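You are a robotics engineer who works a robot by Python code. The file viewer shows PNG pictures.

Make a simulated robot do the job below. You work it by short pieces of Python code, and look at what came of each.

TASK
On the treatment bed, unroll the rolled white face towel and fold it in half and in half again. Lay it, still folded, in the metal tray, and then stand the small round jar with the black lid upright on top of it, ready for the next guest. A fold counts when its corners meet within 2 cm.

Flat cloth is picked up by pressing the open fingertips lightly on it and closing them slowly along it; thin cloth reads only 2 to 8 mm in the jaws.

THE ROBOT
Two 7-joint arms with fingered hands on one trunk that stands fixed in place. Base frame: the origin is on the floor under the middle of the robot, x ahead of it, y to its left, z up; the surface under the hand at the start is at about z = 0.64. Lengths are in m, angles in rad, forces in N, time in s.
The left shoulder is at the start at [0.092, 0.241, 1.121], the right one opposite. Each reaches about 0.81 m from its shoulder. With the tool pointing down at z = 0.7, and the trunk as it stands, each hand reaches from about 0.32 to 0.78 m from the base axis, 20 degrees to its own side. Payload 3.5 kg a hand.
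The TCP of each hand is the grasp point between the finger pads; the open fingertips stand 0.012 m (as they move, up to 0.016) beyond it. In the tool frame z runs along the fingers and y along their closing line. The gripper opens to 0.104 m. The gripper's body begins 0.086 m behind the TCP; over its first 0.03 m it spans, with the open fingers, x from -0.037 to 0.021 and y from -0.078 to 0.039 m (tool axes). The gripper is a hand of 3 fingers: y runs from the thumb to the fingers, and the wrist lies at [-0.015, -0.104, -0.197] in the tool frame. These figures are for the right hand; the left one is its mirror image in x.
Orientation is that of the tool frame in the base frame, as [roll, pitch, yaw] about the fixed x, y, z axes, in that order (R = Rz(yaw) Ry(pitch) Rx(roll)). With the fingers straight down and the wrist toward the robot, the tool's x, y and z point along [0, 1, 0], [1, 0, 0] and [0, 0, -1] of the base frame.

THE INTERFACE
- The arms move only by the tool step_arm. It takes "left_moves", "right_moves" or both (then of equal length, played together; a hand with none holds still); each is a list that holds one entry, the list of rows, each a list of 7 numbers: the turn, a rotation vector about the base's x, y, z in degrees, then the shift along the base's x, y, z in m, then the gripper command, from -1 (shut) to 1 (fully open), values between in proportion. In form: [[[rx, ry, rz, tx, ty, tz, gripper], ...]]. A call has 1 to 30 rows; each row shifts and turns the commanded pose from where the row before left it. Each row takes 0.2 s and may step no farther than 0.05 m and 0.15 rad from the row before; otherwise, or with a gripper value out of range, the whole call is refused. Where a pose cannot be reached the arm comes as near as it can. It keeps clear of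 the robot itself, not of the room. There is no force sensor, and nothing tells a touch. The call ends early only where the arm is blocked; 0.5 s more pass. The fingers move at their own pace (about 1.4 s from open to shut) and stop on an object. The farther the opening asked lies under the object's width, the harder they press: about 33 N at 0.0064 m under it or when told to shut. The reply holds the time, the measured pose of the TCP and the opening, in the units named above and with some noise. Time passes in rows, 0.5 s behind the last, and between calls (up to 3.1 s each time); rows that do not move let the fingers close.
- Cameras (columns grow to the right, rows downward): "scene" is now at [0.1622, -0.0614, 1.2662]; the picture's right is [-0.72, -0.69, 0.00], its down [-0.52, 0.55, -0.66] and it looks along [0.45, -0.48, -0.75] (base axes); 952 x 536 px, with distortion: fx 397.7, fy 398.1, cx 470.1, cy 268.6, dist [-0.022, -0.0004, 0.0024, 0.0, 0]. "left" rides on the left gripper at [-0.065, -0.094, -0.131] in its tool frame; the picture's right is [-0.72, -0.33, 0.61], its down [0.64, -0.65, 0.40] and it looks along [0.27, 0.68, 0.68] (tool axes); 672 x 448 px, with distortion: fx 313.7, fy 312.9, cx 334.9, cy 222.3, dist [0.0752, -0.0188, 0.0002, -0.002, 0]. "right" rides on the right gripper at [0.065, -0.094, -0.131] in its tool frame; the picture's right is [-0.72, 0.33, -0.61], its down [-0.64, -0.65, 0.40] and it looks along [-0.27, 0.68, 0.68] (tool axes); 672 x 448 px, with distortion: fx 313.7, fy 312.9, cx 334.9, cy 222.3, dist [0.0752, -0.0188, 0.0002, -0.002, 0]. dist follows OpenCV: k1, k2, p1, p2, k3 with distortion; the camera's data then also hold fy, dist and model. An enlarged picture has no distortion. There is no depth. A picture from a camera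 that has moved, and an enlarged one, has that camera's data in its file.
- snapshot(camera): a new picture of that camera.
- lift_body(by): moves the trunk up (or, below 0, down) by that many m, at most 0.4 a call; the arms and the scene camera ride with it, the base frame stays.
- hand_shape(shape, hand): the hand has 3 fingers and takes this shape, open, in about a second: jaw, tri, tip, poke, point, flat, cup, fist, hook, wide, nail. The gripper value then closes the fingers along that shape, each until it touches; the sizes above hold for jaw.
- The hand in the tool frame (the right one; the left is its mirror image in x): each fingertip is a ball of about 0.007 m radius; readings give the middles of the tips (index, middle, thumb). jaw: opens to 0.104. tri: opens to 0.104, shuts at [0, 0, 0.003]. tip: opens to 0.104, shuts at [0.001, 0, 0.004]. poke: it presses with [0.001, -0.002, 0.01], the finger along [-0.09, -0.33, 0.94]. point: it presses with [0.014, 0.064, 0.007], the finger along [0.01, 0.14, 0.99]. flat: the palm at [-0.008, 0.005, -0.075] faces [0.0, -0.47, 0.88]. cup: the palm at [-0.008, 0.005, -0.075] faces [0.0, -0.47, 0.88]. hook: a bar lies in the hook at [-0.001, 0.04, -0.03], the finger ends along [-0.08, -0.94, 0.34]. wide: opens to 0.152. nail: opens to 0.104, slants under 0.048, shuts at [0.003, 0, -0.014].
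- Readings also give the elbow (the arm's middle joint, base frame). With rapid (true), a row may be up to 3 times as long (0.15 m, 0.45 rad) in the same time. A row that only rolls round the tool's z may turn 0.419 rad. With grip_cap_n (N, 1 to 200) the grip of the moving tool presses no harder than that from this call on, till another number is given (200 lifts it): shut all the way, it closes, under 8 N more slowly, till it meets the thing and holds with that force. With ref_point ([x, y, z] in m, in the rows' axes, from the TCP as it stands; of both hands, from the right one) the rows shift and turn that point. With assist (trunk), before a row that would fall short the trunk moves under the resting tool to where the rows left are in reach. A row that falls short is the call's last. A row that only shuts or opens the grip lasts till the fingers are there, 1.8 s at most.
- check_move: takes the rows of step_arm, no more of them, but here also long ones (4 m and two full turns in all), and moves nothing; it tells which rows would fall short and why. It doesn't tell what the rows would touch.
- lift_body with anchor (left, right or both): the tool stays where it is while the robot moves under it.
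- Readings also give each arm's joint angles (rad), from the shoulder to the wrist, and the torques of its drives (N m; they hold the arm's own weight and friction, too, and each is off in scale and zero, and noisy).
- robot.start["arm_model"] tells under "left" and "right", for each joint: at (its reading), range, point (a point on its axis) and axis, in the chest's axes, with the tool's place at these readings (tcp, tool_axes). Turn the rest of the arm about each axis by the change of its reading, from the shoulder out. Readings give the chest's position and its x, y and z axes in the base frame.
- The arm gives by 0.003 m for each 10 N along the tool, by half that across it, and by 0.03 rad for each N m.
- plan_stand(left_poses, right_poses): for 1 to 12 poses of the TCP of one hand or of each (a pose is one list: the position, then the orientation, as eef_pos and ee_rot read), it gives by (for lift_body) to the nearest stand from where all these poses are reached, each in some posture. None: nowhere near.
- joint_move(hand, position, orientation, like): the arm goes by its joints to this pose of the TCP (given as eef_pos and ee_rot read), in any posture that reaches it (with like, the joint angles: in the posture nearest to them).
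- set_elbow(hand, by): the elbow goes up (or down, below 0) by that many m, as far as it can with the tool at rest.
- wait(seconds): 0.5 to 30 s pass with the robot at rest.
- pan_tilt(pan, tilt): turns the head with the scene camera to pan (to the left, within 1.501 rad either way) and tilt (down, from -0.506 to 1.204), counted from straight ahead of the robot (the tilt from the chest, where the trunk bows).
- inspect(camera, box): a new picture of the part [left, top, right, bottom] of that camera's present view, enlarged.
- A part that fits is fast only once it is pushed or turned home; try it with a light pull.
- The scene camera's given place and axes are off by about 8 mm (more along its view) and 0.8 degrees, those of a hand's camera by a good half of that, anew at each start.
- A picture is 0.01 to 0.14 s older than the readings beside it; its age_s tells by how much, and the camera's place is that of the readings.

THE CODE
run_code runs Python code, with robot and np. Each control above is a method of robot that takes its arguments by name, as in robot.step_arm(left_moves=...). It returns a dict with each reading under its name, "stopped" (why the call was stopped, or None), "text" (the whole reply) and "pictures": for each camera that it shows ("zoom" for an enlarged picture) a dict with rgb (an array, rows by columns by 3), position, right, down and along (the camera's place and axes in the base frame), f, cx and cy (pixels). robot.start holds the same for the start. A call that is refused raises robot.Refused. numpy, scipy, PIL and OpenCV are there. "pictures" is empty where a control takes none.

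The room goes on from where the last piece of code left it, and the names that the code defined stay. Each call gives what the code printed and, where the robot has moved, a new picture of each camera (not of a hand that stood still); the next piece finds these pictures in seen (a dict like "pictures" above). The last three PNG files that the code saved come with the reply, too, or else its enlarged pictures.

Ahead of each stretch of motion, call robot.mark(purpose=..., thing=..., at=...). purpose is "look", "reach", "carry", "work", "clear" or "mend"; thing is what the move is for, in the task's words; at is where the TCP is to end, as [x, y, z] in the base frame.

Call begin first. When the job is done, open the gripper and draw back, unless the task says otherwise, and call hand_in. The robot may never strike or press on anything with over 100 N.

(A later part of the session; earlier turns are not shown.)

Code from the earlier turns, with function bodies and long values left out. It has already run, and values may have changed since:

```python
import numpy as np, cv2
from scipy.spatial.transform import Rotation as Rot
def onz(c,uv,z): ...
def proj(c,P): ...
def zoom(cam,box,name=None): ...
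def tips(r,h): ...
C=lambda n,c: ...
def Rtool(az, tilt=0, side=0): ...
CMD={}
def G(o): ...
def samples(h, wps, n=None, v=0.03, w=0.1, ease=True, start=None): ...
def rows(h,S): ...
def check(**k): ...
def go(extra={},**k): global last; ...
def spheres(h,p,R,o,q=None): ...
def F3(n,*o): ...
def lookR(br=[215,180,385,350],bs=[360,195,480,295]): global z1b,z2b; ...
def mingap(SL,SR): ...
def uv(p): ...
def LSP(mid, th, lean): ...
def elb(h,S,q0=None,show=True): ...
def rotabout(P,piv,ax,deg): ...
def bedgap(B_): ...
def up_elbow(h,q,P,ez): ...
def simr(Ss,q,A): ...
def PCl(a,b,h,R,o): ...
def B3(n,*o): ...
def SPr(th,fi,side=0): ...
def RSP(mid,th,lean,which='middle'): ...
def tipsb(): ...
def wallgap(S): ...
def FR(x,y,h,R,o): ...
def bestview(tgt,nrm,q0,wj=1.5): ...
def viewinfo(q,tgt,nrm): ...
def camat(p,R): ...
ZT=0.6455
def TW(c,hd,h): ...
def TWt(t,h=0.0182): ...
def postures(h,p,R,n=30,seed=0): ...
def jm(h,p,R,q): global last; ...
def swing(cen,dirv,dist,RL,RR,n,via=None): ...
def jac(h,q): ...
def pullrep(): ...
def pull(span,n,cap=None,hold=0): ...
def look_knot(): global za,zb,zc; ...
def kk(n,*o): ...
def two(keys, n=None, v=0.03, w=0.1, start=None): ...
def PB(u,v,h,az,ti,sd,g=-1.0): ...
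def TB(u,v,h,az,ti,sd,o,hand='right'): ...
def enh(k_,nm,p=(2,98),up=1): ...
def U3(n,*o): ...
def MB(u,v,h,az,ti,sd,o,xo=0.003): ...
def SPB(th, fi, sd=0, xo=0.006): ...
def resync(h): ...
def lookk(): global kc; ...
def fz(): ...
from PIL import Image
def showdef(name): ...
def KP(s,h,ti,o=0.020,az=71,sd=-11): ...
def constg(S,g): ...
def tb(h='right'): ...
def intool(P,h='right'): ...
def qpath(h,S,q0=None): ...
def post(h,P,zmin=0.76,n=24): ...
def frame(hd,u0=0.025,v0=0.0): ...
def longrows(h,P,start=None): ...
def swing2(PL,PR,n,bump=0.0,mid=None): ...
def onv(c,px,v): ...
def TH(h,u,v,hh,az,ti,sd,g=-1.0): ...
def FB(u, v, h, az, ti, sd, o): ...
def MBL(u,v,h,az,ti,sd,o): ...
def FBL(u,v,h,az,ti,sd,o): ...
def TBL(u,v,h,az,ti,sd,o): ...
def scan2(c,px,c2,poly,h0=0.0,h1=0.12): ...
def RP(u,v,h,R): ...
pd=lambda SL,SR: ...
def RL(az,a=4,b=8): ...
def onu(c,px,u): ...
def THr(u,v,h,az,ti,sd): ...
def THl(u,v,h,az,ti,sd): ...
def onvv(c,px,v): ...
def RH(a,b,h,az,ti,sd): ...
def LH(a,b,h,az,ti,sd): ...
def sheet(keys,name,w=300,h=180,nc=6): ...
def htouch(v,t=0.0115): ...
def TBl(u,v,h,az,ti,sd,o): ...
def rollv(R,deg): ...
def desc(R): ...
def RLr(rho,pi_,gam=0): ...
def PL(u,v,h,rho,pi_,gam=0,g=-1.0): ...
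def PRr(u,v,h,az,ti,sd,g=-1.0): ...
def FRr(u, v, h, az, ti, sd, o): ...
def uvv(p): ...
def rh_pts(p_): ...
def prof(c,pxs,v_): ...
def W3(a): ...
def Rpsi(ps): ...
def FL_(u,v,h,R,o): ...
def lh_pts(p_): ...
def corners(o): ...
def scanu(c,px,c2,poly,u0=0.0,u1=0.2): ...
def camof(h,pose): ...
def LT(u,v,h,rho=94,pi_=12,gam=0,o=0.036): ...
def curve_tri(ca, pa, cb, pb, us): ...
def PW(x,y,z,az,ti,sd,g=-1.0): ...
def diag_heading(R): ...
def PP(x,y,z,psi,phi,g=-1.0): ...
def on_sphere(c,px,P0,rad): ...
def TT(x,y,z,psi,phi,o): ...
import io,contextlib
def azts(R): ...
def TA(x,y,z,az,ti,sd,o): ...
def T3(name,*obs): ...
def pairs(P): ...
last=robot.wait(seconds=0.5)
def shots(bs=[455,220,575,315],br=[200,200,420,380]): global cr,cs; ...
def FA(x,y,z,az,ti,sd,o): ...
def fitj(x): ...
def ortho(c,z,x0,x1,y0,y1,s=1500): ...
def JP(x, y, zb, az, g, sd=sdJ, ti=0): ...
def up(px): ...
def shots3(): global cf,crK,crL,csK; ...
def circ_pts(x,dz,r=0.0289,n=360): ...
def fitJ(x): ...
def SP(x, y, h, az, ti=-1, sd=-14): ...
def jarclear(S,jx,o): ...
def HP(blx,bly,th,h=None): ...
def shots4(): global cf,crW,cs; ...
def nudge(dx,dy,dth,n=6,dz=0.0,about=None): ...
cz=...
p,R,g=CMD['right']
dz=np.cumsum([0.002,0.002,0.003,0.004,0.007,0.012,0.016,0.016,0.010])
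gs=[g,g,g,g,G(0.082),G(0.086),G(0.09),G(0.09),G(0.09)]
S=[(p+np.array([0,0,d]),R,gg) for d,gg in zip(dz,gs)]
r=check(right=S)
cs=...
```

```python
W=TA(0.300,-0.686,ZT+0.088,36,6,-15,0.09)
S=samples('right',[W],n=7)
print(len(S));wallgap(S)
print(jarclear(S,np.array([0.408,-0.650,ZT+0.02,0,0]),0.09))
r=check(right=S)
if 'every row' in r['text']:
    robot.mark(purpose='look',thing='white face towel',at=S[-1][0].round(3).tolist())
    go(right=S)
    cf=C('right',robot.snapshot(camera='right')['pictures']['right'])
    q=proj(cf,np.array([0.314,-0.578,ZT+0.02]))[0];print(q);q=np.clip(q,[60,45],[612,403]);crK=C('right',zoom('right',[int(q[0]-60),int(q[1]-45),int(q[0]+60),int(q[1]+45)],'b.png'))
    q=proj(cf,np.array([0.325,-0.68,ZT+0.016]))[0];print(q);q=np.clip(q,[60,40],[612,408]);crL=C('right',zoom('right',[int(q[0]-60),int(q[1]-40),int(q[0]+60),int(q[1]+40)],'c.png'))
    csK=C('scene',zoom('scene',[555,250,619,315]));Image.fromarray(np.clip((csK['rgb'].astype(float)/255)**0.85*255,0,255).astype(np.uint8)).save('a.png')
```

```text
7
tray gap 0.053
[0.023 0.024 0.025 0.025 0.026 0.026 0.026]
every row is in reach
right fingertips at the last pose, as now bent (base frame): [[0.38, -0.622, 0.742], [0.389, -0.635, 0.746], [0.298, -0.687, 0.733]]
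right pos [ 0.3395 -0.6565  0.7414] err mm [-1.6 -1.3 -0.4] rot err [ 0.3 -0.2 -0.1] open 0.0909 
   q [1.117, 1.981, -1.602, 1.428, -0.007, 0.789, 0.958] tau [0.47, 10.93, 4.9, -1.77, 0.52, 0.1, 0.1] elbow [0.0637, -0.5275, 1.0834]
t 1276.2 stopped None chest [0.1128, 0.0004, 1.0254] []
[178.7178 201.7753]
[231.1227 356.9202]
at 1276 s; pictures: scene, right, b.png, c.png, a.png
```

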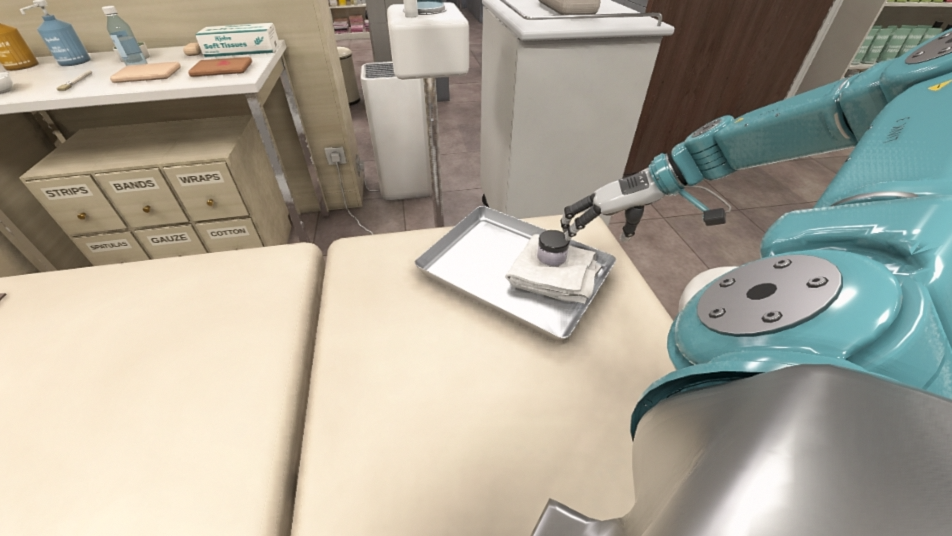

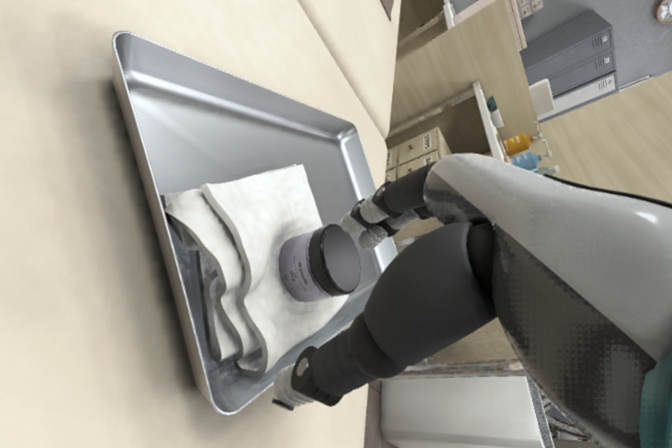

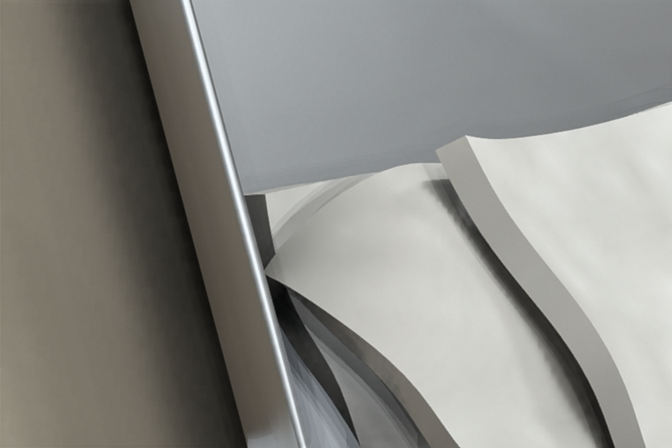

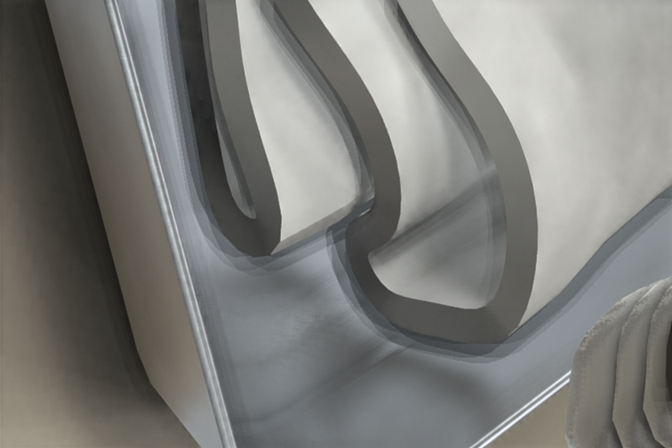

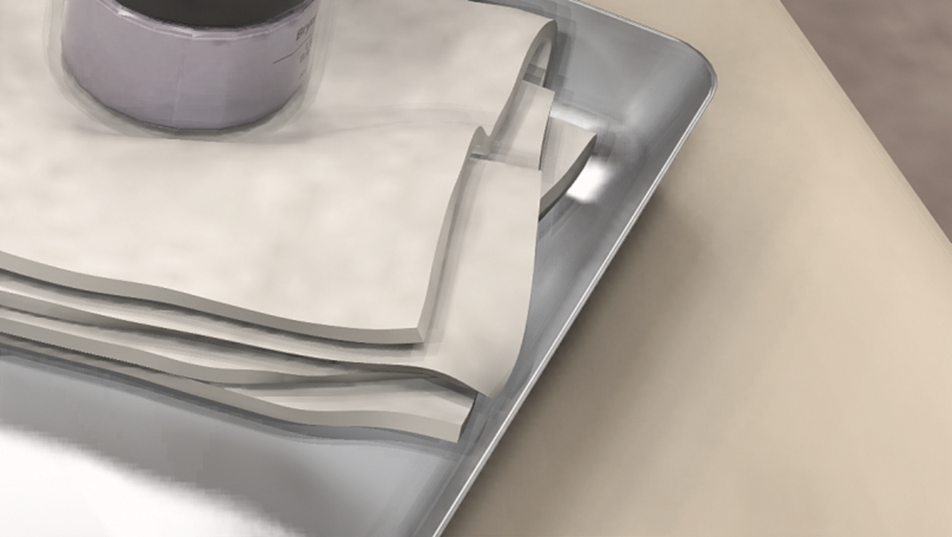

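```python
K1t=T3('K1top',(csK,(416,328)),(crK,(467,136)))
K1b=T3('K1bot',(csK,(423,343)),(crK,(436,151)))
K3t=T3('K3top',(csK,(488,399)),(crK,(265,270)))
K2t=T3('K2top',(csK,(460,424)),(crK,(266,193)))
K2b=T3('K2bot',(csK,(458,443)),(crK,(243,196)))
BL=T3('BL',(csK,(597,134)),(crL,(281,215)))
TL=T3('TL',(csK,(553,20)),(crL,(524,318)))
K1m=(K1t+K1b)/2;K2m=(K2t+K2b)/2
print('K1-K3',np.linalg.norm((K1m-K3t)[:2]),'K1-K2',np.linalg.norm((K1m-K2m)[:2]),'K2-K3',np.linalg.norm((K3t-K2m)[:2]))
```

```text
K1top [ 0.3239 -0.5717  0.0369]  [0.0002, 0.0002]
K1bot [ 0.3218 -0.5724  0.033 ]  [0.0002, 0.0002]
K3top [ 0.3072 -0.5819  0.0157]  [0.0007, 0.0007]
K2top [ 0.3095 -0.5718  0.0157]  [0.0004, 0.0004]
K2bot [ 0.3088 -0.5707  0.0116]  [0.0001, 0.0001]
BL [ 0.32   -0.676   0.0155]  [0.0005, 0.0005]
TL [ 0.3417 -0.6984  0.0238]  [0.0007, 0.0007]
K1-K3 0.018450502606622555 K1-K2 0.013720725209360619 K2-K3 0.010798450241482807
at 1276 s; pictures: none, as the robot has not moved
```

```python
def enh(c,fn,gam=0.6):
    Image.fromarray(np.clip((c['rgb'].astype(float)/255)**gam*255,0,255).astype(np.uint8)).save(fn)
crA=C('right',zoom('right',[140,180,215,270]));enh(crA,'b.png',0.6)
csA=C('scene',zoom('scene',[572,288,600,308]));enh(csA,'a.png',0.7)
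crB=C('right',zoom('right',[130,170,290,390]));enh(crB,'c.png',0.7)
```

```text
at 1276 s; pictures: b.png, a.png, c.png
```

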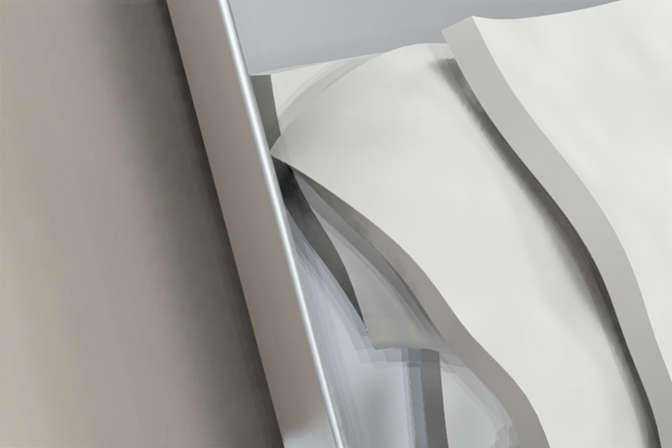

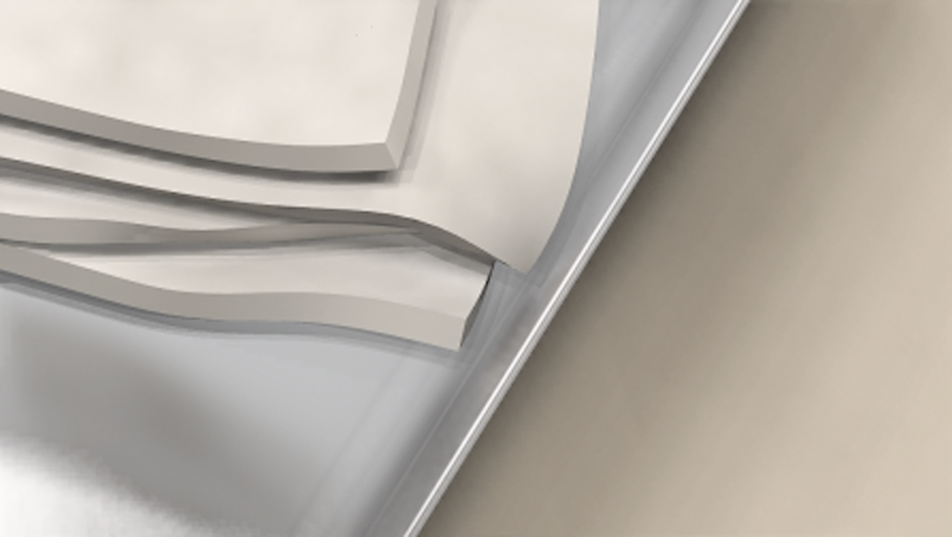

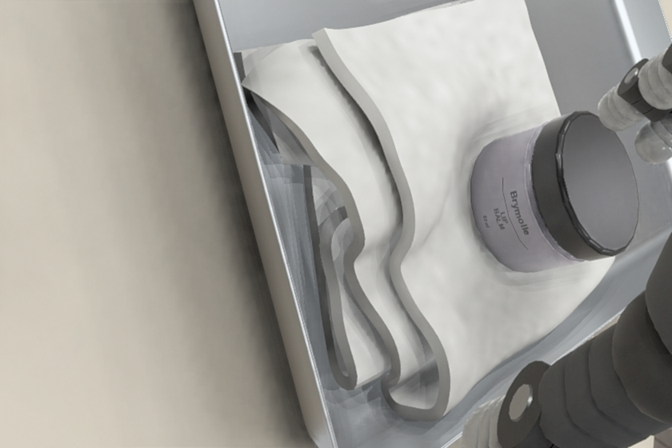

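```python
for a,b in (((490,266),(292,168)),((497,262),(290,165)),((485,262),(300,175))):
    K4=T3('K4',(csA,a),(crA,b));print('  K1-K4',np.linalg.norm((K1m-K4)[:2]).round(4))
K3t=T3('K3top',(csA,(526,273)),(crA,(271,151)))
K1t=T3('K1top',(csA,(386,143)),(crA,(472,17)));K1b=T3('K1bot',(csA,(398,169)),(crA,(442,31)))
K1m=(K1t+K1b)/2;print(np.linalg.norm((K1m-K3t)[:2]),np.linalg.norm((K1t-K3t)[:2]))
im=Image.fromarray(crA['rgb']).crop((230,110,450,330)).resize((880,880),Image.BICUBIC)
a=np.array(im).astype(float);a=np.clip((a/255)**0.55*255,0,255).astype(np.uint8);Image.fromarray(a).save('b.png')
im=Image.fromarray(csA['rgb']).crop((360,180,580,360)).resize((880,720),Image.BICUBIC)
a=np.array(im).astype(float);a=np.clip((a-40)*1.6,0,255).astype(np.uint8);Image.fromarray(a).save('a.png')
```

```text
K4 [ 0.3106 -0.5836  0.0135]  [0.0005, 0.0005]
  K1-K4 0.0168
K4 [ 0.3098 -0.5835  0.0146]  [0.0006, 0.0006]
  K1-K4 0.0173
K4 [ 0.3115 -0.5844  0.013 ]  [0.0004, 0.0004]
  K1-K4 0.0167
K3top [ 0.3062 -0.5821  0.0166]  [0.0002, 0.0002]
K1top [ 0.3236 -0.5719  0.037 ]  [0.0002, 0.0002]
K1bot [ 0.3216 -0.5724  0.0333]  [0.0003, 0.0003]
0.01918132812180687 0.020181564078478334
at 1276 s; pictures: b.png, a.png
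```

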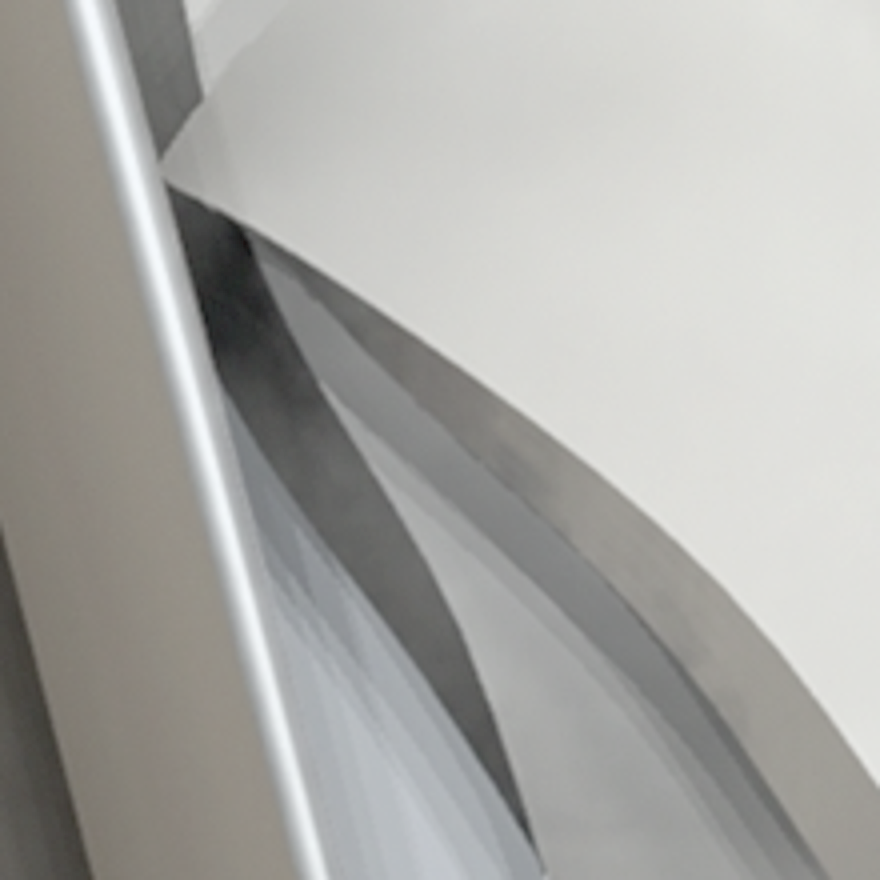

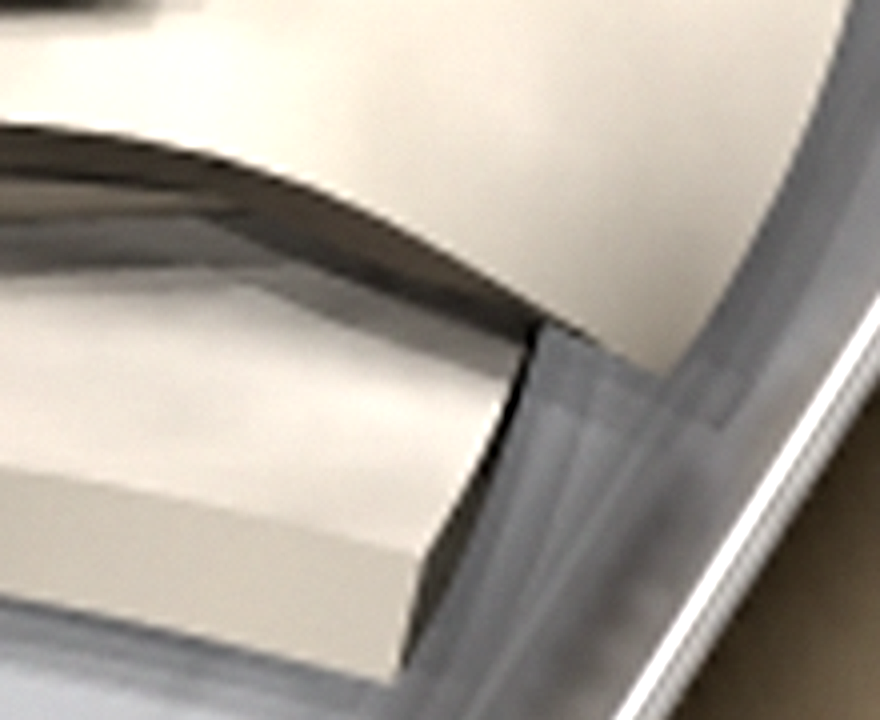

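```python
cl=C('left',robot.snapshot(camera='left')['pictures']['left']);Image.fromarray(cl['rgb']).save('a.png')
print(cl['position'],cl['along'],proj(cl,np.array([0.314,-0.578,ZT+0.02])))
print(last['left_eef_pos'],last['left_ee_rot'],last['left_joint angles'])
for h in (0.012,0.016,0.02):
    print(h,[onz(csA,px,ZT+h)[:2].round(4).tolist() for px in ((0,243),(100,248),(200,250),(280,245),(360,236),(420,233))])
for h in (0.012,0.016,0.02):
    print(h,[onz(crA,px,ZT+h)[:2].round(4).tolist() for px in ((300,175),(350,230),(400,290),(440,345))])
```

```text
[0.3791 0.4191 0.827 ] [-0.062  -0.8125 -0.5797] [[236.4256 345.1918]]
[0.3869, 0.2639, 0.746] [-2.216, -0.671, -1.81] [-0.396, 1.087, 0.49, 2.391, 1.686, -1.187, -2.852]
0.012 [[0.361, -0.5551], [0.3508, -0.5613], [0.3409, -0.5679], [0.3334, -0.5741], [0.3261, -0.581], [0.3204, -0.5856]]
0.016 [[0.3598, -0.5514], [0.3497, -0.5575], [0.3398, -0.564], [0.3324, -0.5703], [0.3252, -0.5771], [0.3195, -0.5817]]
0.02 [[0.3586, -0.5477], [0.3486, -0.5537], [0.3388, -0.5602], [0.3314, -0.5664], [0.3242, -0.5732], [0.3186, -0.5777]]
0.012 [[0.3118, -0.5841], [0.3166, -0.5918], [0.3213, -0.6005], [0.325, -0.6086]]
0.016 [[0.3092, -0.5852], [0.3139, -0.5928], [0.3186, -0.6013], [0.3221, -0.6092]]
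0.02 [[0.3066, -0.5863], [0.3112, -0.5937], [0.3158, -0.602], [0.3193, -0.6098]]
at 1276 s; pictures: a.png
```

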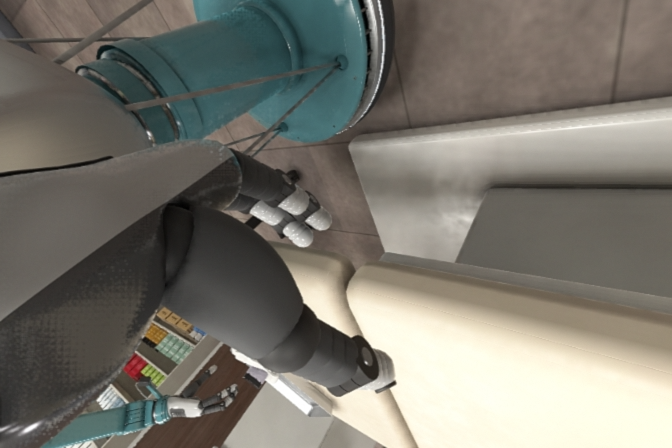

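```python
clz=C('left',zoom('left',[215,330,305,390]));enh(clz,'a.png',1.3)
print(proj(clz,np.array([K1m,K3t,K2m])))
```

```text
[[149.299  160.8619]
 [148.8778  96.2135]
 [161.8601  89.2773]]
at 1276 s; pictures: a.png
```

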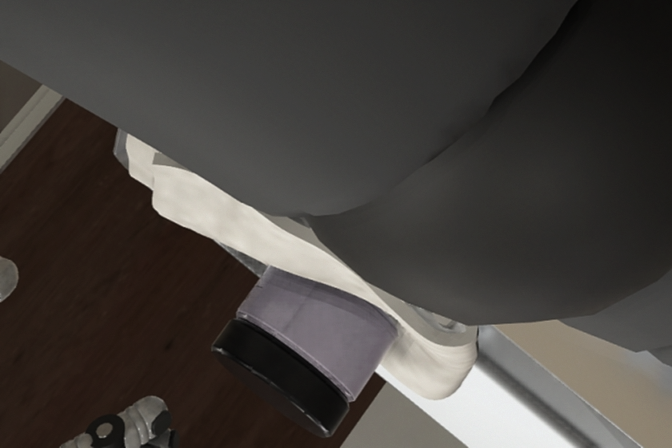

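```python
tg=np.array([0.313,-0.583,ZT+0.018])
best=[]
for az in (-30,-20,-10,0):
  for sd in (-15,0,15,25):
    for ti in (0,10,20):
      for x in (0.36,0.40,0.44):
        for y in (-0.36,-0.32,-0.28):
          for h in (0.06,0.08):
            R=Rtool(az,ti,sd);pose=(np.array([x,y,ZT+h]),R,1);c=camof('right',pose)
            d=tg-c['position'];zc=d@c['along']
            if zc<0.05: continue
            u=334.9+313.7*(d@c['right'])/zc*1.04;v=222.3+312.9*(d@c['down'])/zc*1.04
            el=np.degrees(np.arcsin(-d[2]/np.linalg.norm(d)));azv=np.degrees(np.arctan2(d[1],d[0]))
            if 400<u<520 and 395<v<425 and el<30: best.append((az,sd,ti,x,y,h,round(u),round(v),round(el),round(azv),round(np.linalg.norm(d),2)))
for b in best: print(b)
```

```text
(-30, -15, 0, 0.4, -0.36, 0.06, 440, 413, 23, -99, np.float64(0.39))
(-30, -15, 0, 0.4, -0.36, 0.08, 422, 411, 26, -99, np.float64(0.4))
(-30, -15, 0, 0.4, -0.32, 0.06, 455, 409, 21, -98, np.float64(0.43))
(-30, -15, 0, 0.4, -0.32, 0.08, 437, 407, 23, -98, np.float64(0.43))
(-30, -15, 0, 0.4, -0.28, 0.06, 468, 405, 19, -97, np.float64(0.46))
(-30, -15, 0, 0.4, -0.28, 0.08, 451, 403, 21, -97, np.float64(0.47))
(-30, -15, 10, 0.4, -0.36, 0.06, 434, 421, 20, -96, np.float64(0.39))
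(-30, -15, 10, 0.4, -0.36, 0.08, 415, 422, 23, -96, np.float64(0.4))
(-30, -15, 10, 0.4, -0.32, 0.06, 446, 415, 18, -95, np.float64(0.43))
(-30, -15, 10, 0.4, -0.32, 0.08, 428, 416, 21, -95, np.float64(0.43))
(-30, -15, 10, 0.4, -0.28, 0.06, 456, 411, 17, -95, np.float64(0.46))
(-30, -15, 10, 0.4, -0.28, 0.08, 440, 412, 19, -95, np.float64(0.47))
(-30, -15, 20, 0.4, -0.32, 0.06, 438, 424, 15, -94, np.float64(0.43))
(-30, -15, 20, 0.4, -0.28, 0.06, 446, 419, 14, -93, np.float64(0.46))
(-30, -15, 20, 0.4, -0.28, 0.08, 430, 423, 16, -93, np.float64(0.47))
(-30, 0, 0, 0.4, -0.36, 0.06, 510, 423, 28, -97, np.float64(0.37))
(-30, 0, 0, 0.4, -0.32, 0.08, 510, 418, 28, -96, np.float64(0.42))
(-30, 0, 20, 0.36, -0.36, 0.08, 457, 403, 24, -84, np.float64(0.38))
(-30, 0, 20, 0.36, -0.32, 0.08, 473, 401, 22, -85, np.float64(0.42))
(-30, 0, 20, 0.36, -0.28, 0.08, 487, 399, 20, -85, np.float64(0.45))
(-20, -15, 0, 0.36, -0.36, 0.06, 435, 412, 24, -89, np.float64(0.38))
(-20, -15, 0, 0.36, -0.36, 0.08, 416, 410, 26, -89, np.float64(0.39))
(-20, -15, 0, 0.36, -0.32, 0.06, 451, 415, 21, -89, np.float64(0.41))
(-20, -15, 0, 0.36, -0.32, 0.08, 433, 413, 24, -89, np.float64(0.42))
(-20, -15, 0, 0.36, -0.28, 0.06, 465, 418, 20, -89, np.float64(0.45))
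(-20, -15, 0, 0.36, -0.28, 0.08, 448, 416, 22, -89, np.float64(0.46))
(-20, -15, 10, 0.36, -0.36, 0.06, 430, 420, 21, -86, np.float64(0.38))
(-20, -15, 10, 0.36, -0.36, 0.08, 410, 421, 24, -86, np.float64(0.38))
(-20, -15, 10, 0.36, -0.32, 0.06, 444, 422, 19, -86, np.float64(0.41))
(-20, -15, 10, 0.36, -0.32, 0.08, 426, 423, 21, -86, np.float64(0.42))
(-20, -15, 10, 0.36, -0.28, 0.06, 456, 424, 17, -87, np.float64(0.45))
(-20, 0, 0, 0.36, -0.36, 0.06, 503, 422, 29, -87, np.float64(0.36))
at 1276 s; pictures: none, as the robot has not moved
```

```python
W=(np.array([0.365,-0.335,ZT+0.088]),Rtool(-21,0,-15),1.0)
S=samples('right',[W],n=13)
wallgap(S);print(jarclear(S,np.array([0.408,-0.650,ZT+0.02,0,0]),0.1))
print(min((spheres('right',s[0],s[1],0.1)[:,2]-spheres('right',s[0],s[1],0.1)[:,3]).min() for s in S)-ZT)
r=check(right=S)
if 'every row' in r['text']:
    robot.mark(purpose='clear',thing='white face towel',at=S[-1][0].round(3).tolist())
    go(right=S)
    cf=C('right',robot.snapshot(camera='right')['pictures']['right'])
    q=proj(cf,tg)[0];print(q);q=np.clip(q,[45,30],[627,418]);crH=C('right',zoom('right',[int(q[0]-45),int(q[1]-30),int(q[0]+45),int(q[1]+30)]));enh(crH,'b.png',0.8)
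    print(proj(crH,np.array([K1m,K3t,K2m])))
```

```text
tray gap 0.051
[0.027 0.026 0.029 0.053 0.078 0.102 0.127 0.152 0.177 0.202 0.224 0.238 0.244]
0.07558338242422857
right hand would fall short: row 8, 9, 10, 11, 12, 13 (row 8: joint 4 at its end (1 is at the shoulder); short by 0.009 m and 0.035 rad; the last pose is in reach with the trunk moved by 0.1 m; with assist the robot looks for a place from which the rows are in reach)
right fingertips at the last pose, as now bent (base frame): [[0.414, -0.35, 0.728], [0.408, -0.365, 0.732], [0.314, -0.317, 0.73]]
at 1276 s; pictures: scene
```

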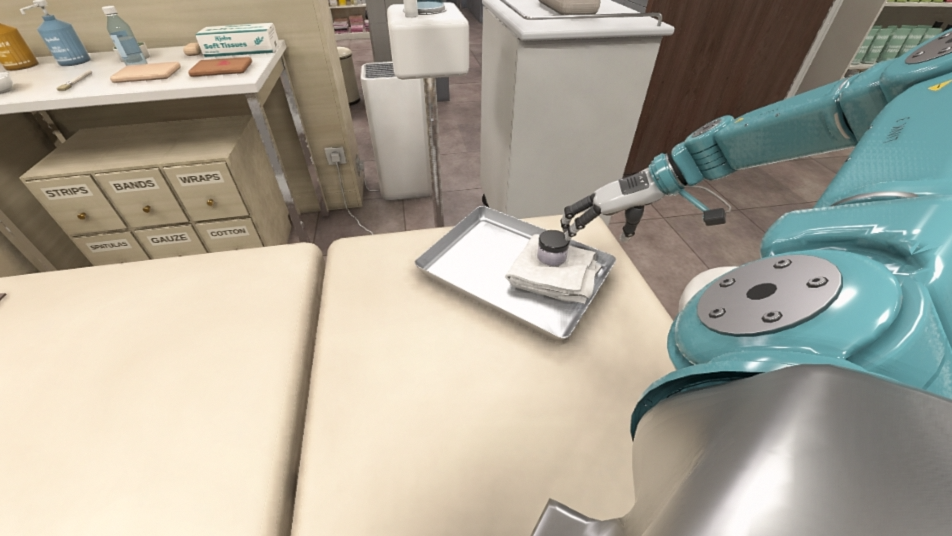

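```python
cands=[]
for az in range(-70,-5,5):
  for sd in (-15,-8,0):
    for ti in (0,8):
      for x in (0.42,0.46,0.50,0.54):
        for y in (-0.40,-0.36,-0.32):
          for h in (0.07,0.09):
            R=Rtool(az,ti,sd);pose=(np.array([x,y,ZT+h]),R,1);c=camof('right',pose)
            d=tg-c['position'];zc=d@c['along']
            if zc<0.05: continue
            u=334.9+313.7*(d@c['right'])/zc*1.04;v=222.3+312.9*(d@c['down'])/zc*1.04
            el=np.degrees(np.arcsin(-d[2]/np.linalg.norm(d)));azv=np.degrees(np.arctan2(d[1],d[0]))
            if 390<u<520 and 400<v<425 and el<29: cands.append((az,sd,ti,x,y,h,round(u),round(v),round(el),round(azv),round(float(np.linalg.norm(d)),2)))
print(len(cands))
seen_=set()
for b in cands:
    key=(b[3],b[4])
    if key in seen_ or b[1]!=-8 and b[1]!=-15 or b[2]!=0: continue
    seen_.add(key)
    W=(np.array([b[3],b[4],ZT+b[5]]),Rtool(b[0],b[2],b[1]),1.0)
    S=samples('right',[W],n=14)
    with contextlib.redirect_stdout(io.StringIO()): r=check(right=S)
    print(b,r['text'][:150].replace('\n',' '))
```

```text
117
(-65, -8, 0, 0.54, -0.4, 0.07, 485, 405, 23, -131, 0.44) every row is in reach right fingertips at the last pose, as now bent (base frame): [[0.566, -0.446, 0.711], [0.551, -0.453, 0.713], [0.517, -0.353, 0.
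(-60, -15, 0, 0.54, -0.36, 0.07, 460, 402, 20, -127, 0.47) every row is in reach right fingertips at the last pose, as now bent (base frame): [[0.569, -0.404, 0.71], [0.555, -0.412, 0.715], [0.512, -0.315, 0.7
(-55, -15, 0, 0.5, -0.4, 0.07, 440, 415, 23, -124, 0.41) every row is in reach right fingertips at the last pose, as now bent (base frame): [[0.533, -0.441, 0.71], [0.519, -0.451, 0.715], [0.468, -0.358, 0.7
(-55, -15, 0, 0.54, -0.32, 0.07, 469, 408, 19, -123, 0.5) every row is in reach right fingertips at the last pose, as now bent (base frame): [[0.573, -0.361, 0.71], [0.559, -0.37, 0.715], [0.508, -0.278, 0.71
(-50, -15, 0, 0.5, -0.36, 0.07, 451, 419, 22, -119, 0.44) every row is in reach right fingertips at the last pose, as now bent (base frame): [[0.536, -0.398, 0.71], [0.523, -0.408, 0.715], [0.465, -0.321, 0.7
(-50, -15, 0, 0.5, -0.32, 0.07, 461, 402, 20, -117, 0.47) every row is in reach right fingertips at the last pose, as now bent (base frame): [[0.536, -0.358, 0.71], [0.523, -0.368, 0.715], [0.465, -0.281, 0.7
(-50, -8, 0, 0.46, -0.4, 0.07, 459, 404, 27, -116, 0.38) every row is in reach right fingertips at the last pose, as now bent (base frame): [[0.497, -0.438, 0.711], [0.484, -0.448, 0.713], [0.426, -0.361, 0.
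(-45, -15, 0, 0.46, -0.36, 0.07, 442, 406, 23, -113, 0.42) every row is in reach right fingertips at the last pose, as now bent (base frame): [[0.5, -0.395, 0.71], [0.488, -0.406, 0.715], [0.422, -0.324, 0.712
(-40, -15, 0, 0.46, -0.32, 0.07, 455, 418, 21, -109, 0.45) every row is in reach right fingertips at the last pose, as now bent (base frame): [[0.503, -0.351, 0.71], [0.492, -0.363, 0.715], [0.419, -0.287, 0.7
(-40, -8, 0, 0.42, -0.4, 0.07, 447, 404, 28, -106, 0.36) every row is in reach right fingertips at the last pose, as now bent (base frame): [[0.463, -0.431, 0.711], [0.452, -0.444, 0.713], [0.379, -0.367, 0.
(-35, -15, 0, 0.42, -0.36, 0.07, 434, 411, 24, -103, 0.4) every row is in reach right fingertips at the last pose, as now bent (base frame): [[0.465, -0.387, 0.71], [0.455, -0.4, 0.715], [0.376, -0.331, 0.712
(-35, -15, 0, 0.42, -0.32, 0.07, 449, 403, 22, -102, 0.44) right hand would fall short: row 9, 10, 11, 12, 13 (row 9: joint 4 at its end (1 is at the shoulder); short by 0.004 m and 0.017 rad; another posture
at 1276 s; pictures: scene
```

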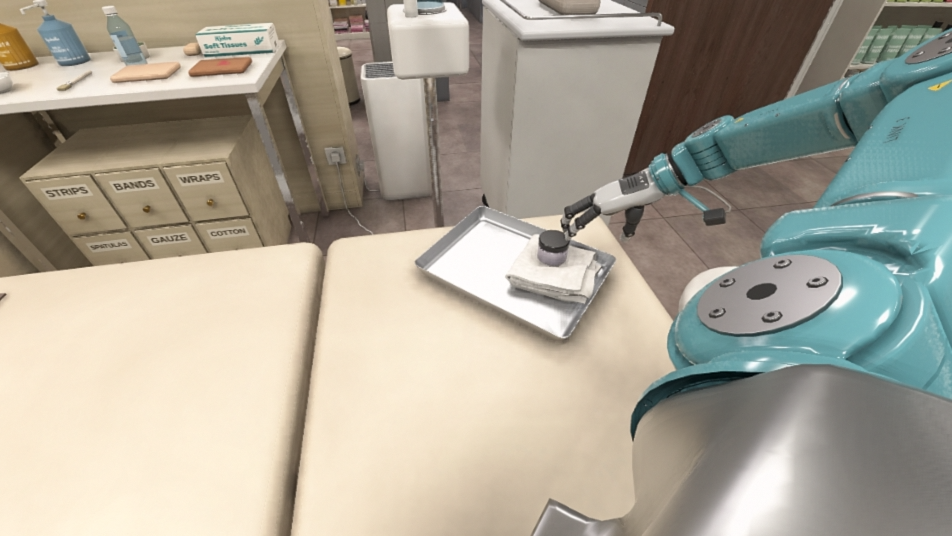

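```python
W=(np.array([0.455,-0.335,ZT+0.085]),Rtool(-40,0,-15),1.0)
S=samples('right',[W],n=14)
p0=CMD['right'][0]
S=[(s[0]+np.array([0,0,0.022*np.sin(np.pi*np.clip((s[0][1]-p0[1])/(W[0][1]-p0[1]),0,1))]),s[1],s[2]) for s in S]
wallgap(S);print(jarclear(S,np.array([0.408,-0.650,ZT+0.02,0,0]),0.1))
print(np.abs(np.array(rows('right',S))).max(0))
r=check(right=S)
if 'every row' in r['text']:
    robot.mark(purpose='clear',thing='white face towel',at=S[-1][0].round(3).tolist())
    go(right=S)
    cf=C('right',robot.snapshot(camera='right')['pictures']['right'])
    q=proj(cf,tg)[0];print(q);q=np.clip(q,[45,30],[627,418]);crH=C('right',zoom('right',[int(q[0]-45),int(q[1]-30),int(q[0]+45),int(q[1]+30)]));enh(crH,'b.png',0.8)
    print(proj(crH,np.array([K1m,K3t,K2m])))
```

```text
tray gap 0.054
[0.028 0.031 0.035 0.044 0.067 0.09  0.113 0.136 0.159 0.182 0.205 0.224 0.236 0.241]
[0.0197 0.563  6.6178 0.0099 0.0279 0.0061 1.    ]
every row is in reach
right fingertips at the last pose, as now bent (base frame): [[0.497, -0.366, 0.725], [0.486, -0.378, 0.729], [0.413, -0.302, 0.727]]
right pos [ 0.4555 -0.3359  0.7296] err mm [ 0.5 -0.9 -0.9] rot err [-0.1 -0.3 -0.2] open 0.1017 
   q [1.215, 1.063, -1.204, 2.33, 0.59, -2.009, 1.665] tau [8.42, 3.47, 5.27, 1.4, -0.4, -0.17, 0.02] elbow [0.2699, -0.4915, 0.9211]
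t 1279.5 stopped None chest [0.1131, 0.0011, 1.0264] []
[434.3124 414.7371]
[[410.6356 197.5479]
 [334.6434 281.3339]
 [285.2302 281.7779]]
at 1280 s; pictures: scene, right, b.png
```

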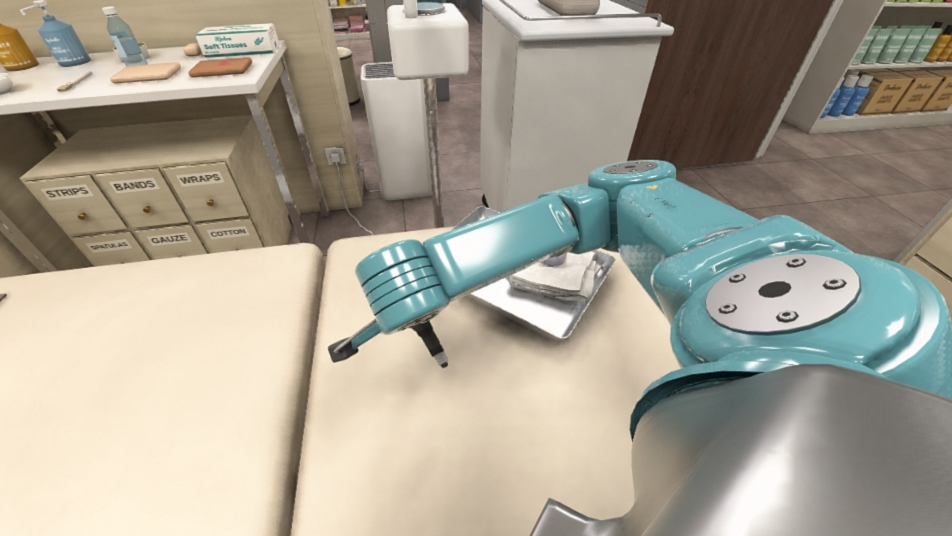

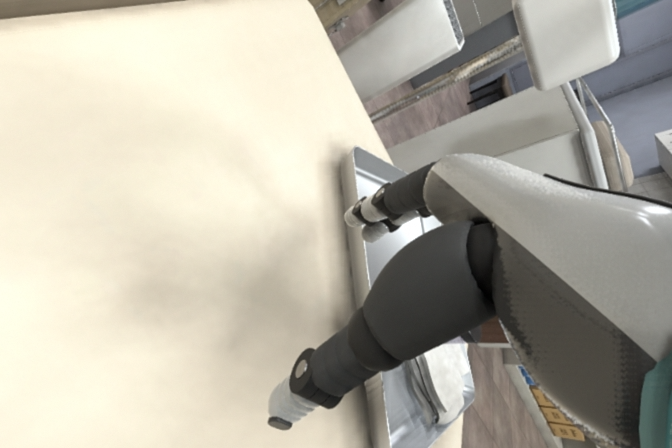

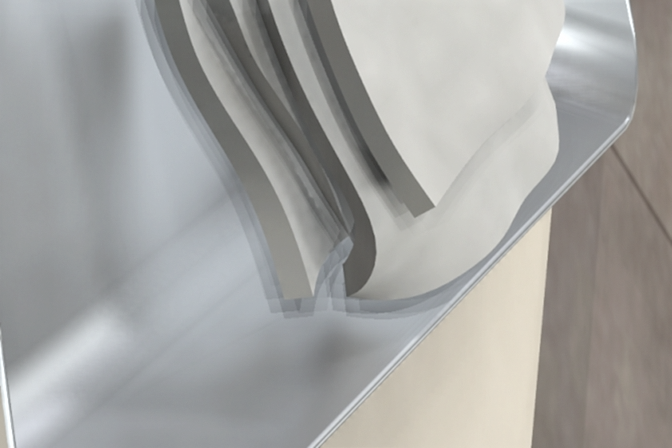

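```python
crI=C('right',zoom('right',[414,404,454,431]))
a=crI['rgb'].astype(float);a=np.clip((a-50)*1.6,0,255).astype(np.uint8);Image.fromarray(a).resize((1008,672),Image.BICUBIC).save('b.png')
csI=C('scene',zoom('scene',[572,288,600,308]));enh(csI,'a.png',0.7)
print(crI['rgb'].shape)
```

```text
(448, 672, 3)
at 1280 s; pictures: b.png, a.png
```

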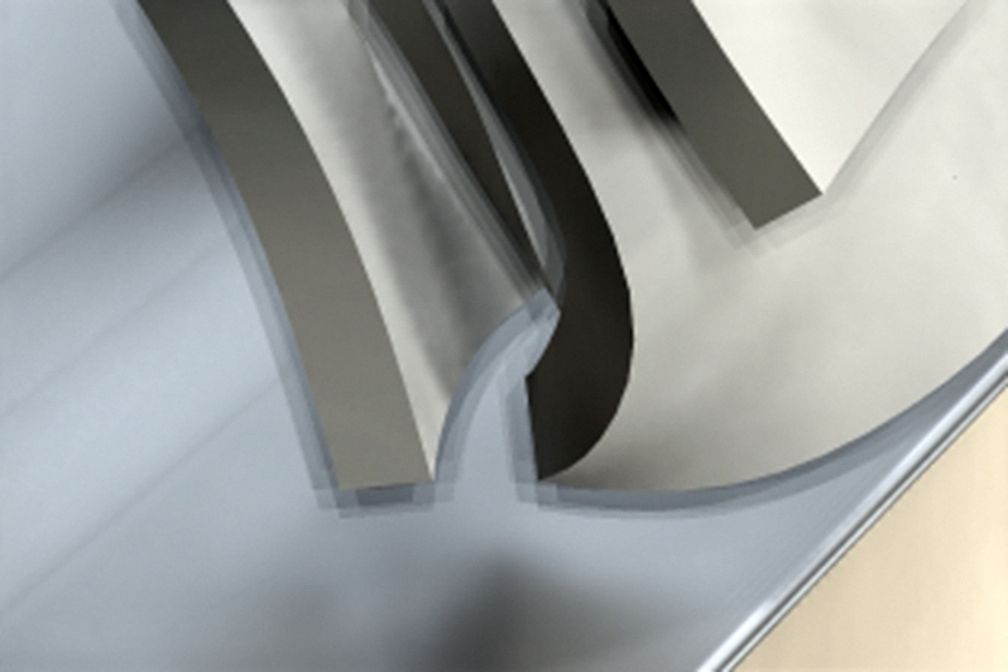

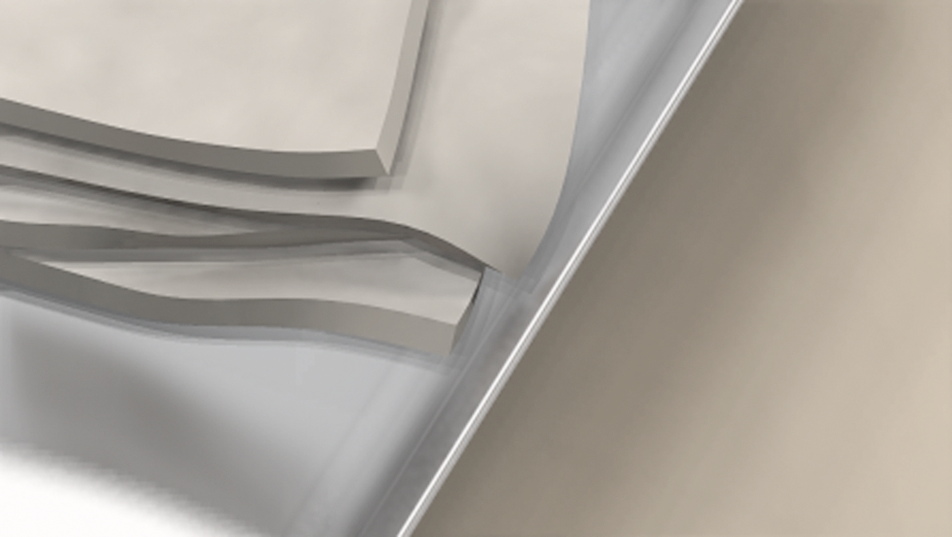

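```python
s=1/1.5
def ray(c,px):
    P=onz(c,px,ZT);o=np.array(c['position']);d=P-o;return o,d/np.linalg.norm(d)
def tri(obs):
    A=np.zeros((3,3));b=np.zeros(3)
    for c,px in obs:
        o,d=ray(c,px);M=np.eye(3)-np.outer(d,d);A+=M;b+=M@o
    P=np.linalg.solve(A,b)
    return P,[np.linalg.norm(np.cross(P-ray(c,px)[0],ray(c,px)[1])) for c,px in obs]
refs={'K1t':((386,143),(472,17),(822*s,194*s)),'K1b':((398,169),(442,31),(756*s,229*s)),'K3t':((526,273),(271,151),(539*s,480*s)),'K2t':((463,318),(272,75),(435*s,483*s)),'K2b':((459,350),(250,76),(338*s,488*s))}
off=[]
for k,(a,b,c) in refs.items():
    P,e=tri([(csA,a),(crA,b)]);q=proj(crI,P)[0];off.append(np.array(c)-q);print(k,(P-[0,0,ZT]).round(4),np.round(e,4),off[-1].round(1))
o_=np.mean(off,0)
PP={}
for k,(a,b,c) in refs.items():
    P,e=tri([(csA,a),(crA,b),(crI,np.array(c)-o_)]);PP[k]=P;print(k,(P-[0,0,ZT]).round(4),np.round(e,4))
K3b,e=tri([(csA,(497,261)),(crI,np.array([527*s,376*s])-o_)]);print('K3b?',(K3b-[0,0,ZT]).round(4),np.round(e,4))
line=np.array([(372,20),(420,100),(470,178),(520,252),(556,303),(590,350)])*s-o_
L=np.concatenate([np.linspace(line[i],line[i+1],30) for i in range(len(line)-1)])
for px in ((200,250),(280,245),(320,241),(360,236),(400,233),(420,233)):
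    es=[tri([(csA,px),(crI,l)]) for l in L];i=np.argmin([sum(e[1]) for e in es]);print(px,(es[i][0]-[0,0,ZT]).round(4),np.round(es[i][1],4),((L[i]+o_)/s).round())
for h in (0.012,0.015,0.018,0.021): print(h,onz(crI,np.array([556,303])*s-o_,ZT+h).round(4))
```

```text
Traceback (most recent call last):
  File "code859", line 3, in ray
    P=onz(c,px,ZT);o=np.array(c['position']);d=P-o;return o,d/np.linalg.norm(d)
  File "code2", line 13, in onz
    o,d=ray(c,uv); return o+d*(z-o[2])/d[2]
        ~~~^^^^^^
  File "code859", line 3, in ray
    P=onz(c,px,ZT);o=np.array(c['position']);d=P-o;return o,d/np.linalg.norm(d)
  File "code2", line 13, in onz
    o,d=ray(c,uv); return o+d*(z-o[2])/d[2]
        ~~~^^^^^^
RecursionError: maximum recursion depth exceeded
at 1280 s; pictures: none, as the robot has not moved
```

```python
def ray(c,uv):
    u,v=uv
    if 'dist' in c and c.get('dist') is not None:
        K=np.array([[c['f'],0,c['cx']],[0,c.get('fy',c['f']),c['cy']],[0,0,1]])
        p=cv2.undistortPoints(np.array([[[u,v]]],float),K,np.array(c['dist'],float))[0,0]
    else:
        p=[(u-c['cx'])/c['f'],(v-c['cy'])/c.get('fy',c['f'])]
    d=p[0]*np.array(c['right'])+p[1]*np.array(c['down'])+np.array(c['along'])
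    return np.array(c['position']),d/np.linalg.norm(d)
def tri(*obs):
    A=np.zeros((3,3));b=np.zeros(3);R=[]
    for c,uv in obs:
        o,d=ray(c,uv);M=np.eye(3)-np.outer(d,d);A+=M;b+=M@o;R.append((o,M))
    p=np.linalg.solve(A,b)
    return p,[round(float(np.linalg.norm(M@(p-o))),5) for o,M in R]
s_=1/1.5
refs={'K1t':((386,143),(472,17),(822*s_,194*s_)),'K1b':((398,169),(442,31),(756*s_,229*s_)),'K3t':((526,273),(271,151),(539*s_,480*s_)),'K2t':((463,318),(272,75),(435*s_,483*s_)),'K2b':((459,350),(250,76),(338*s_,488*s_))}
off=[]
for k,(a,b,c) in refs.items():
    P,e=tri((csA,a),(crA,b));q=proj(crI,P)[0];off.append(np.array(c)-q);print(k,(P-[0,0,ZT]).round(4),np.round(e,4),off[-1].round(1))
o_=np.mean(off,0)
PP={}
for k,(a,b,c) in refs.items():
    P,e=tri((csA,a),(crA,b),(crI,np.array(c)-o_));PP[k]=P;print(k,(P-[0,0,ZT]).round(4),np.round(e,4))
K3b,e=tri((csA,(497,261)),(crI,np.array([527*s_,376*s_])-o_));print('K3b?',(K3b-[0,0,ZT]).round(4),np.round(e,4))
line=np.array([(372,20),(420,100),(470,178),(520,252),(556,303),(590,350)])*s_-o_
L=np.concatenate([np.linspace(line[i],line[i+1],30) for i in range(len(line)-1)])
for px in ((200,250),(280,245),(320,241),(360,236),(400,233),(420,233)):
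    es=[tri((csA,px),(crI,l)) for l in L];i=np.argmin([sum(e[1]) for e in es]);print(px,(es[i][0]-[0,0,ZT]).round(4),np.round(es[i][1],4),((L[i]+o_)/s_).round())
for h in (0.012,0.015,0.018,0.021): print(h,onz(crI,np.array([556,303])*s_-o_,ZT+h).round(4))
```

```text
K1t [ 0.3236 -0.5719  0.037 ] [0.0002 0.0002] [31.3 30.6]
K1b [ 0.3216 -0.5724  0.0333] [0.0002 0.0002] [30.7 30.8]
K3t [ 0.3062 -0.5821  0.0166] [0.0002 0.0002] [25.9 31.5]
K2t [ 0.3096 -0.5719  0.0156] [0.0003 0.0003] [33.1 39.1]
K2b [ 0.3089 -0.5707  0.0118] [0.0001 0.0001] [24.3 33. ]
K1t [ 0.3237 -0.5719  0.037 ] [0.0002 0.0003 0.0001]
K1b [ 0.3217 -0.5725  0.0334] [0.0002 0.0003 0.0001]
K3t [ 0.3063 -0.5821  0.0164] [0.0003 0.0002 0.0001]
K2t [ 0.3094 -0.5719  0.0158] [0.0004 0.0003 0.0002]
K2b [ 0.3089 -0.5707  0.0116] [0.0002 0.0001 0.0002]
K3b? [ 0.3103 -0.583   0.0159] [0.0002 0.0002]
(200, 250) [ 0.3361 -0.5526  0.0265] [0.0013 0.0013] [372.  20.]
(280, 245) [ 0.3312 -0.5667  0.0191] [0.0006 0.0006] [372.  20.]
(320, 241) [ 0.3287 -0.5739  0.0154] [0.0003 0.0003] [372.  20.]
(360, 236) [ 0.3262 -0.5814  0.0116] [0. 0.] [372.  20.]
(400, 233) [ 0.3226 -0.5852  0.011 ] [0. 0.] [405.  75.]
(420, 233) [ 0.3204 -0.5854  0.0122] [0. 0.] [437. 127.]
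0.012 [ 0.3094 -0.5963  0.6575]
0.015 [ 0.3116 -0.5899  0.6605]
0.018 [ 0.3138 -0.5834  0.6635]
0.021 [ 0.316  -0.5769  0.6665]
at 1280 s; pictures: none, as the robot has not moved
```

```python
p,R,g=CMD['left'];print(p,last['left_eef_pos'],g)
tgL=np.array([0.32,-0.583,ZT+0.016])
best=None
c0=camof('left',(p,R,g))
for ang in np.arange(-14,14.1,1):
    Rn=Rot.from_rotvec(np.radians(ang)*np.array([1,0,0])).as_matrix()@R
    c=camof('left',(p+np.array([0,0,0.03]),Rn,g));d=tgL-c['position']
    print(ang,proj(c,tgL)[0].round(),round(np.degrees(np.arcsin(-d[2]/np.linalg.norm(d))),1),end=' | ')
```

```text
[0.385 0.265 0.745] [0.3869, 0.264, 0.746] 0.5769230769230771
-14.0 [292. 280.] 8.6 | -13.0 [289. 284.] 8.7 | -12.0 [286. 288.] 8.9 | -11.0 [283. 291.] 9.1 | -10.0 [280. 295.] 9.2 | -9.0 [277. 299.] 9.4 | -8.0 [274. 303.] 9.6 | -7.0 [271. 307.] 9.7 | -6.0 [268. 311.] 9.9 | -5.0 [264. 315.] 10.1 | -4.0 [261. 319.] 10.2 | -3.0 [258. 323.] 10.4 | -2.0 [254. 327.] 10.6 | -1.0 [251. 331.] 10.7 | 0.0 [247. 335.] 10.9 | 1.0 [244. 339.] 11.1 | 2.0 [240. 344.] 11.2 | 3.0 [237. 348.] 11.4 | 4.0 [233. 353.] 11.5 | 5.0 [229. 357.] 11.7 | 6.0 [225. 362.] 11.9 | 7.0 [221. 366.] 12.0 | 8.0 [217. 371.] 12.2 | 9.0 [213. 376.] 12.3 | 10.0 [209. 381.] 12.5 | 11.0 [205. 386.] 12.6 | 12.0 [201. 391.] 12.8 | 13.0 [196. 396.] 12.9 | 14.0 [192. 402.] 13.1 |
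at 1280 s; pictures: none, as the robot has not moved
```

```python
p,R,g=CMD['left']
W=(p+np.array([0,0,0.03]),Rot.from_rotvec([np.radians(8),0,0]).as_matrix()@R,g)
S=constg(samples('left',[W],n=3),g)
r=check(left=S)
if 'every row' in r['text']:
    robot.mark(purpose='look',thing='white face towel',at=S[-1][0].round(3).tolist())
    go(left=S)
    cl=C('left',robot.snapshot(camera='left')['pictures']['left']);q=proj(cl,tgL)[0];print(q)
    clz=C('left',zoom('left',[int(q[0]-45),int(q[1]-25),int(q[0]+55),int(q[1]+42)]));enh(clz,'a.png',1.0)
    clI=C('left',zoom('left',[int(q[0]-16),int(q[1]-10),int(q[0]+20),int(q[1]+14)]));enh(clI,'b.png',0.9)
```

```text
every row is in reach
left fingertips at the last pose, as now bent (base frame): [[0.357, 0.255, 0.739], [0.354, 0.241, 0.748], [0.423, 0.275, 0.807]]
left pos [0.3867 0.2633 0.7758] err mm [ 1.7 -1.7  0.8] rot err [ 0.4 -0.1  0.1] open 0.0837 
   q [-0.361, 1.197, 0.562, 2.501, 1.632, -1.25, -2.637] tau [1.84, 6.24, 5.69, 1.13, 0.52, 0.29, -0.36] elbow [0.088, 0.5276, 0.9316]
t 1280.6 stopped None chest [0.1131, 0.0011, 1.0263] []
[214.6931 375.0359]
at 1281 s; pictures: scene, left, a.png, b.png
```

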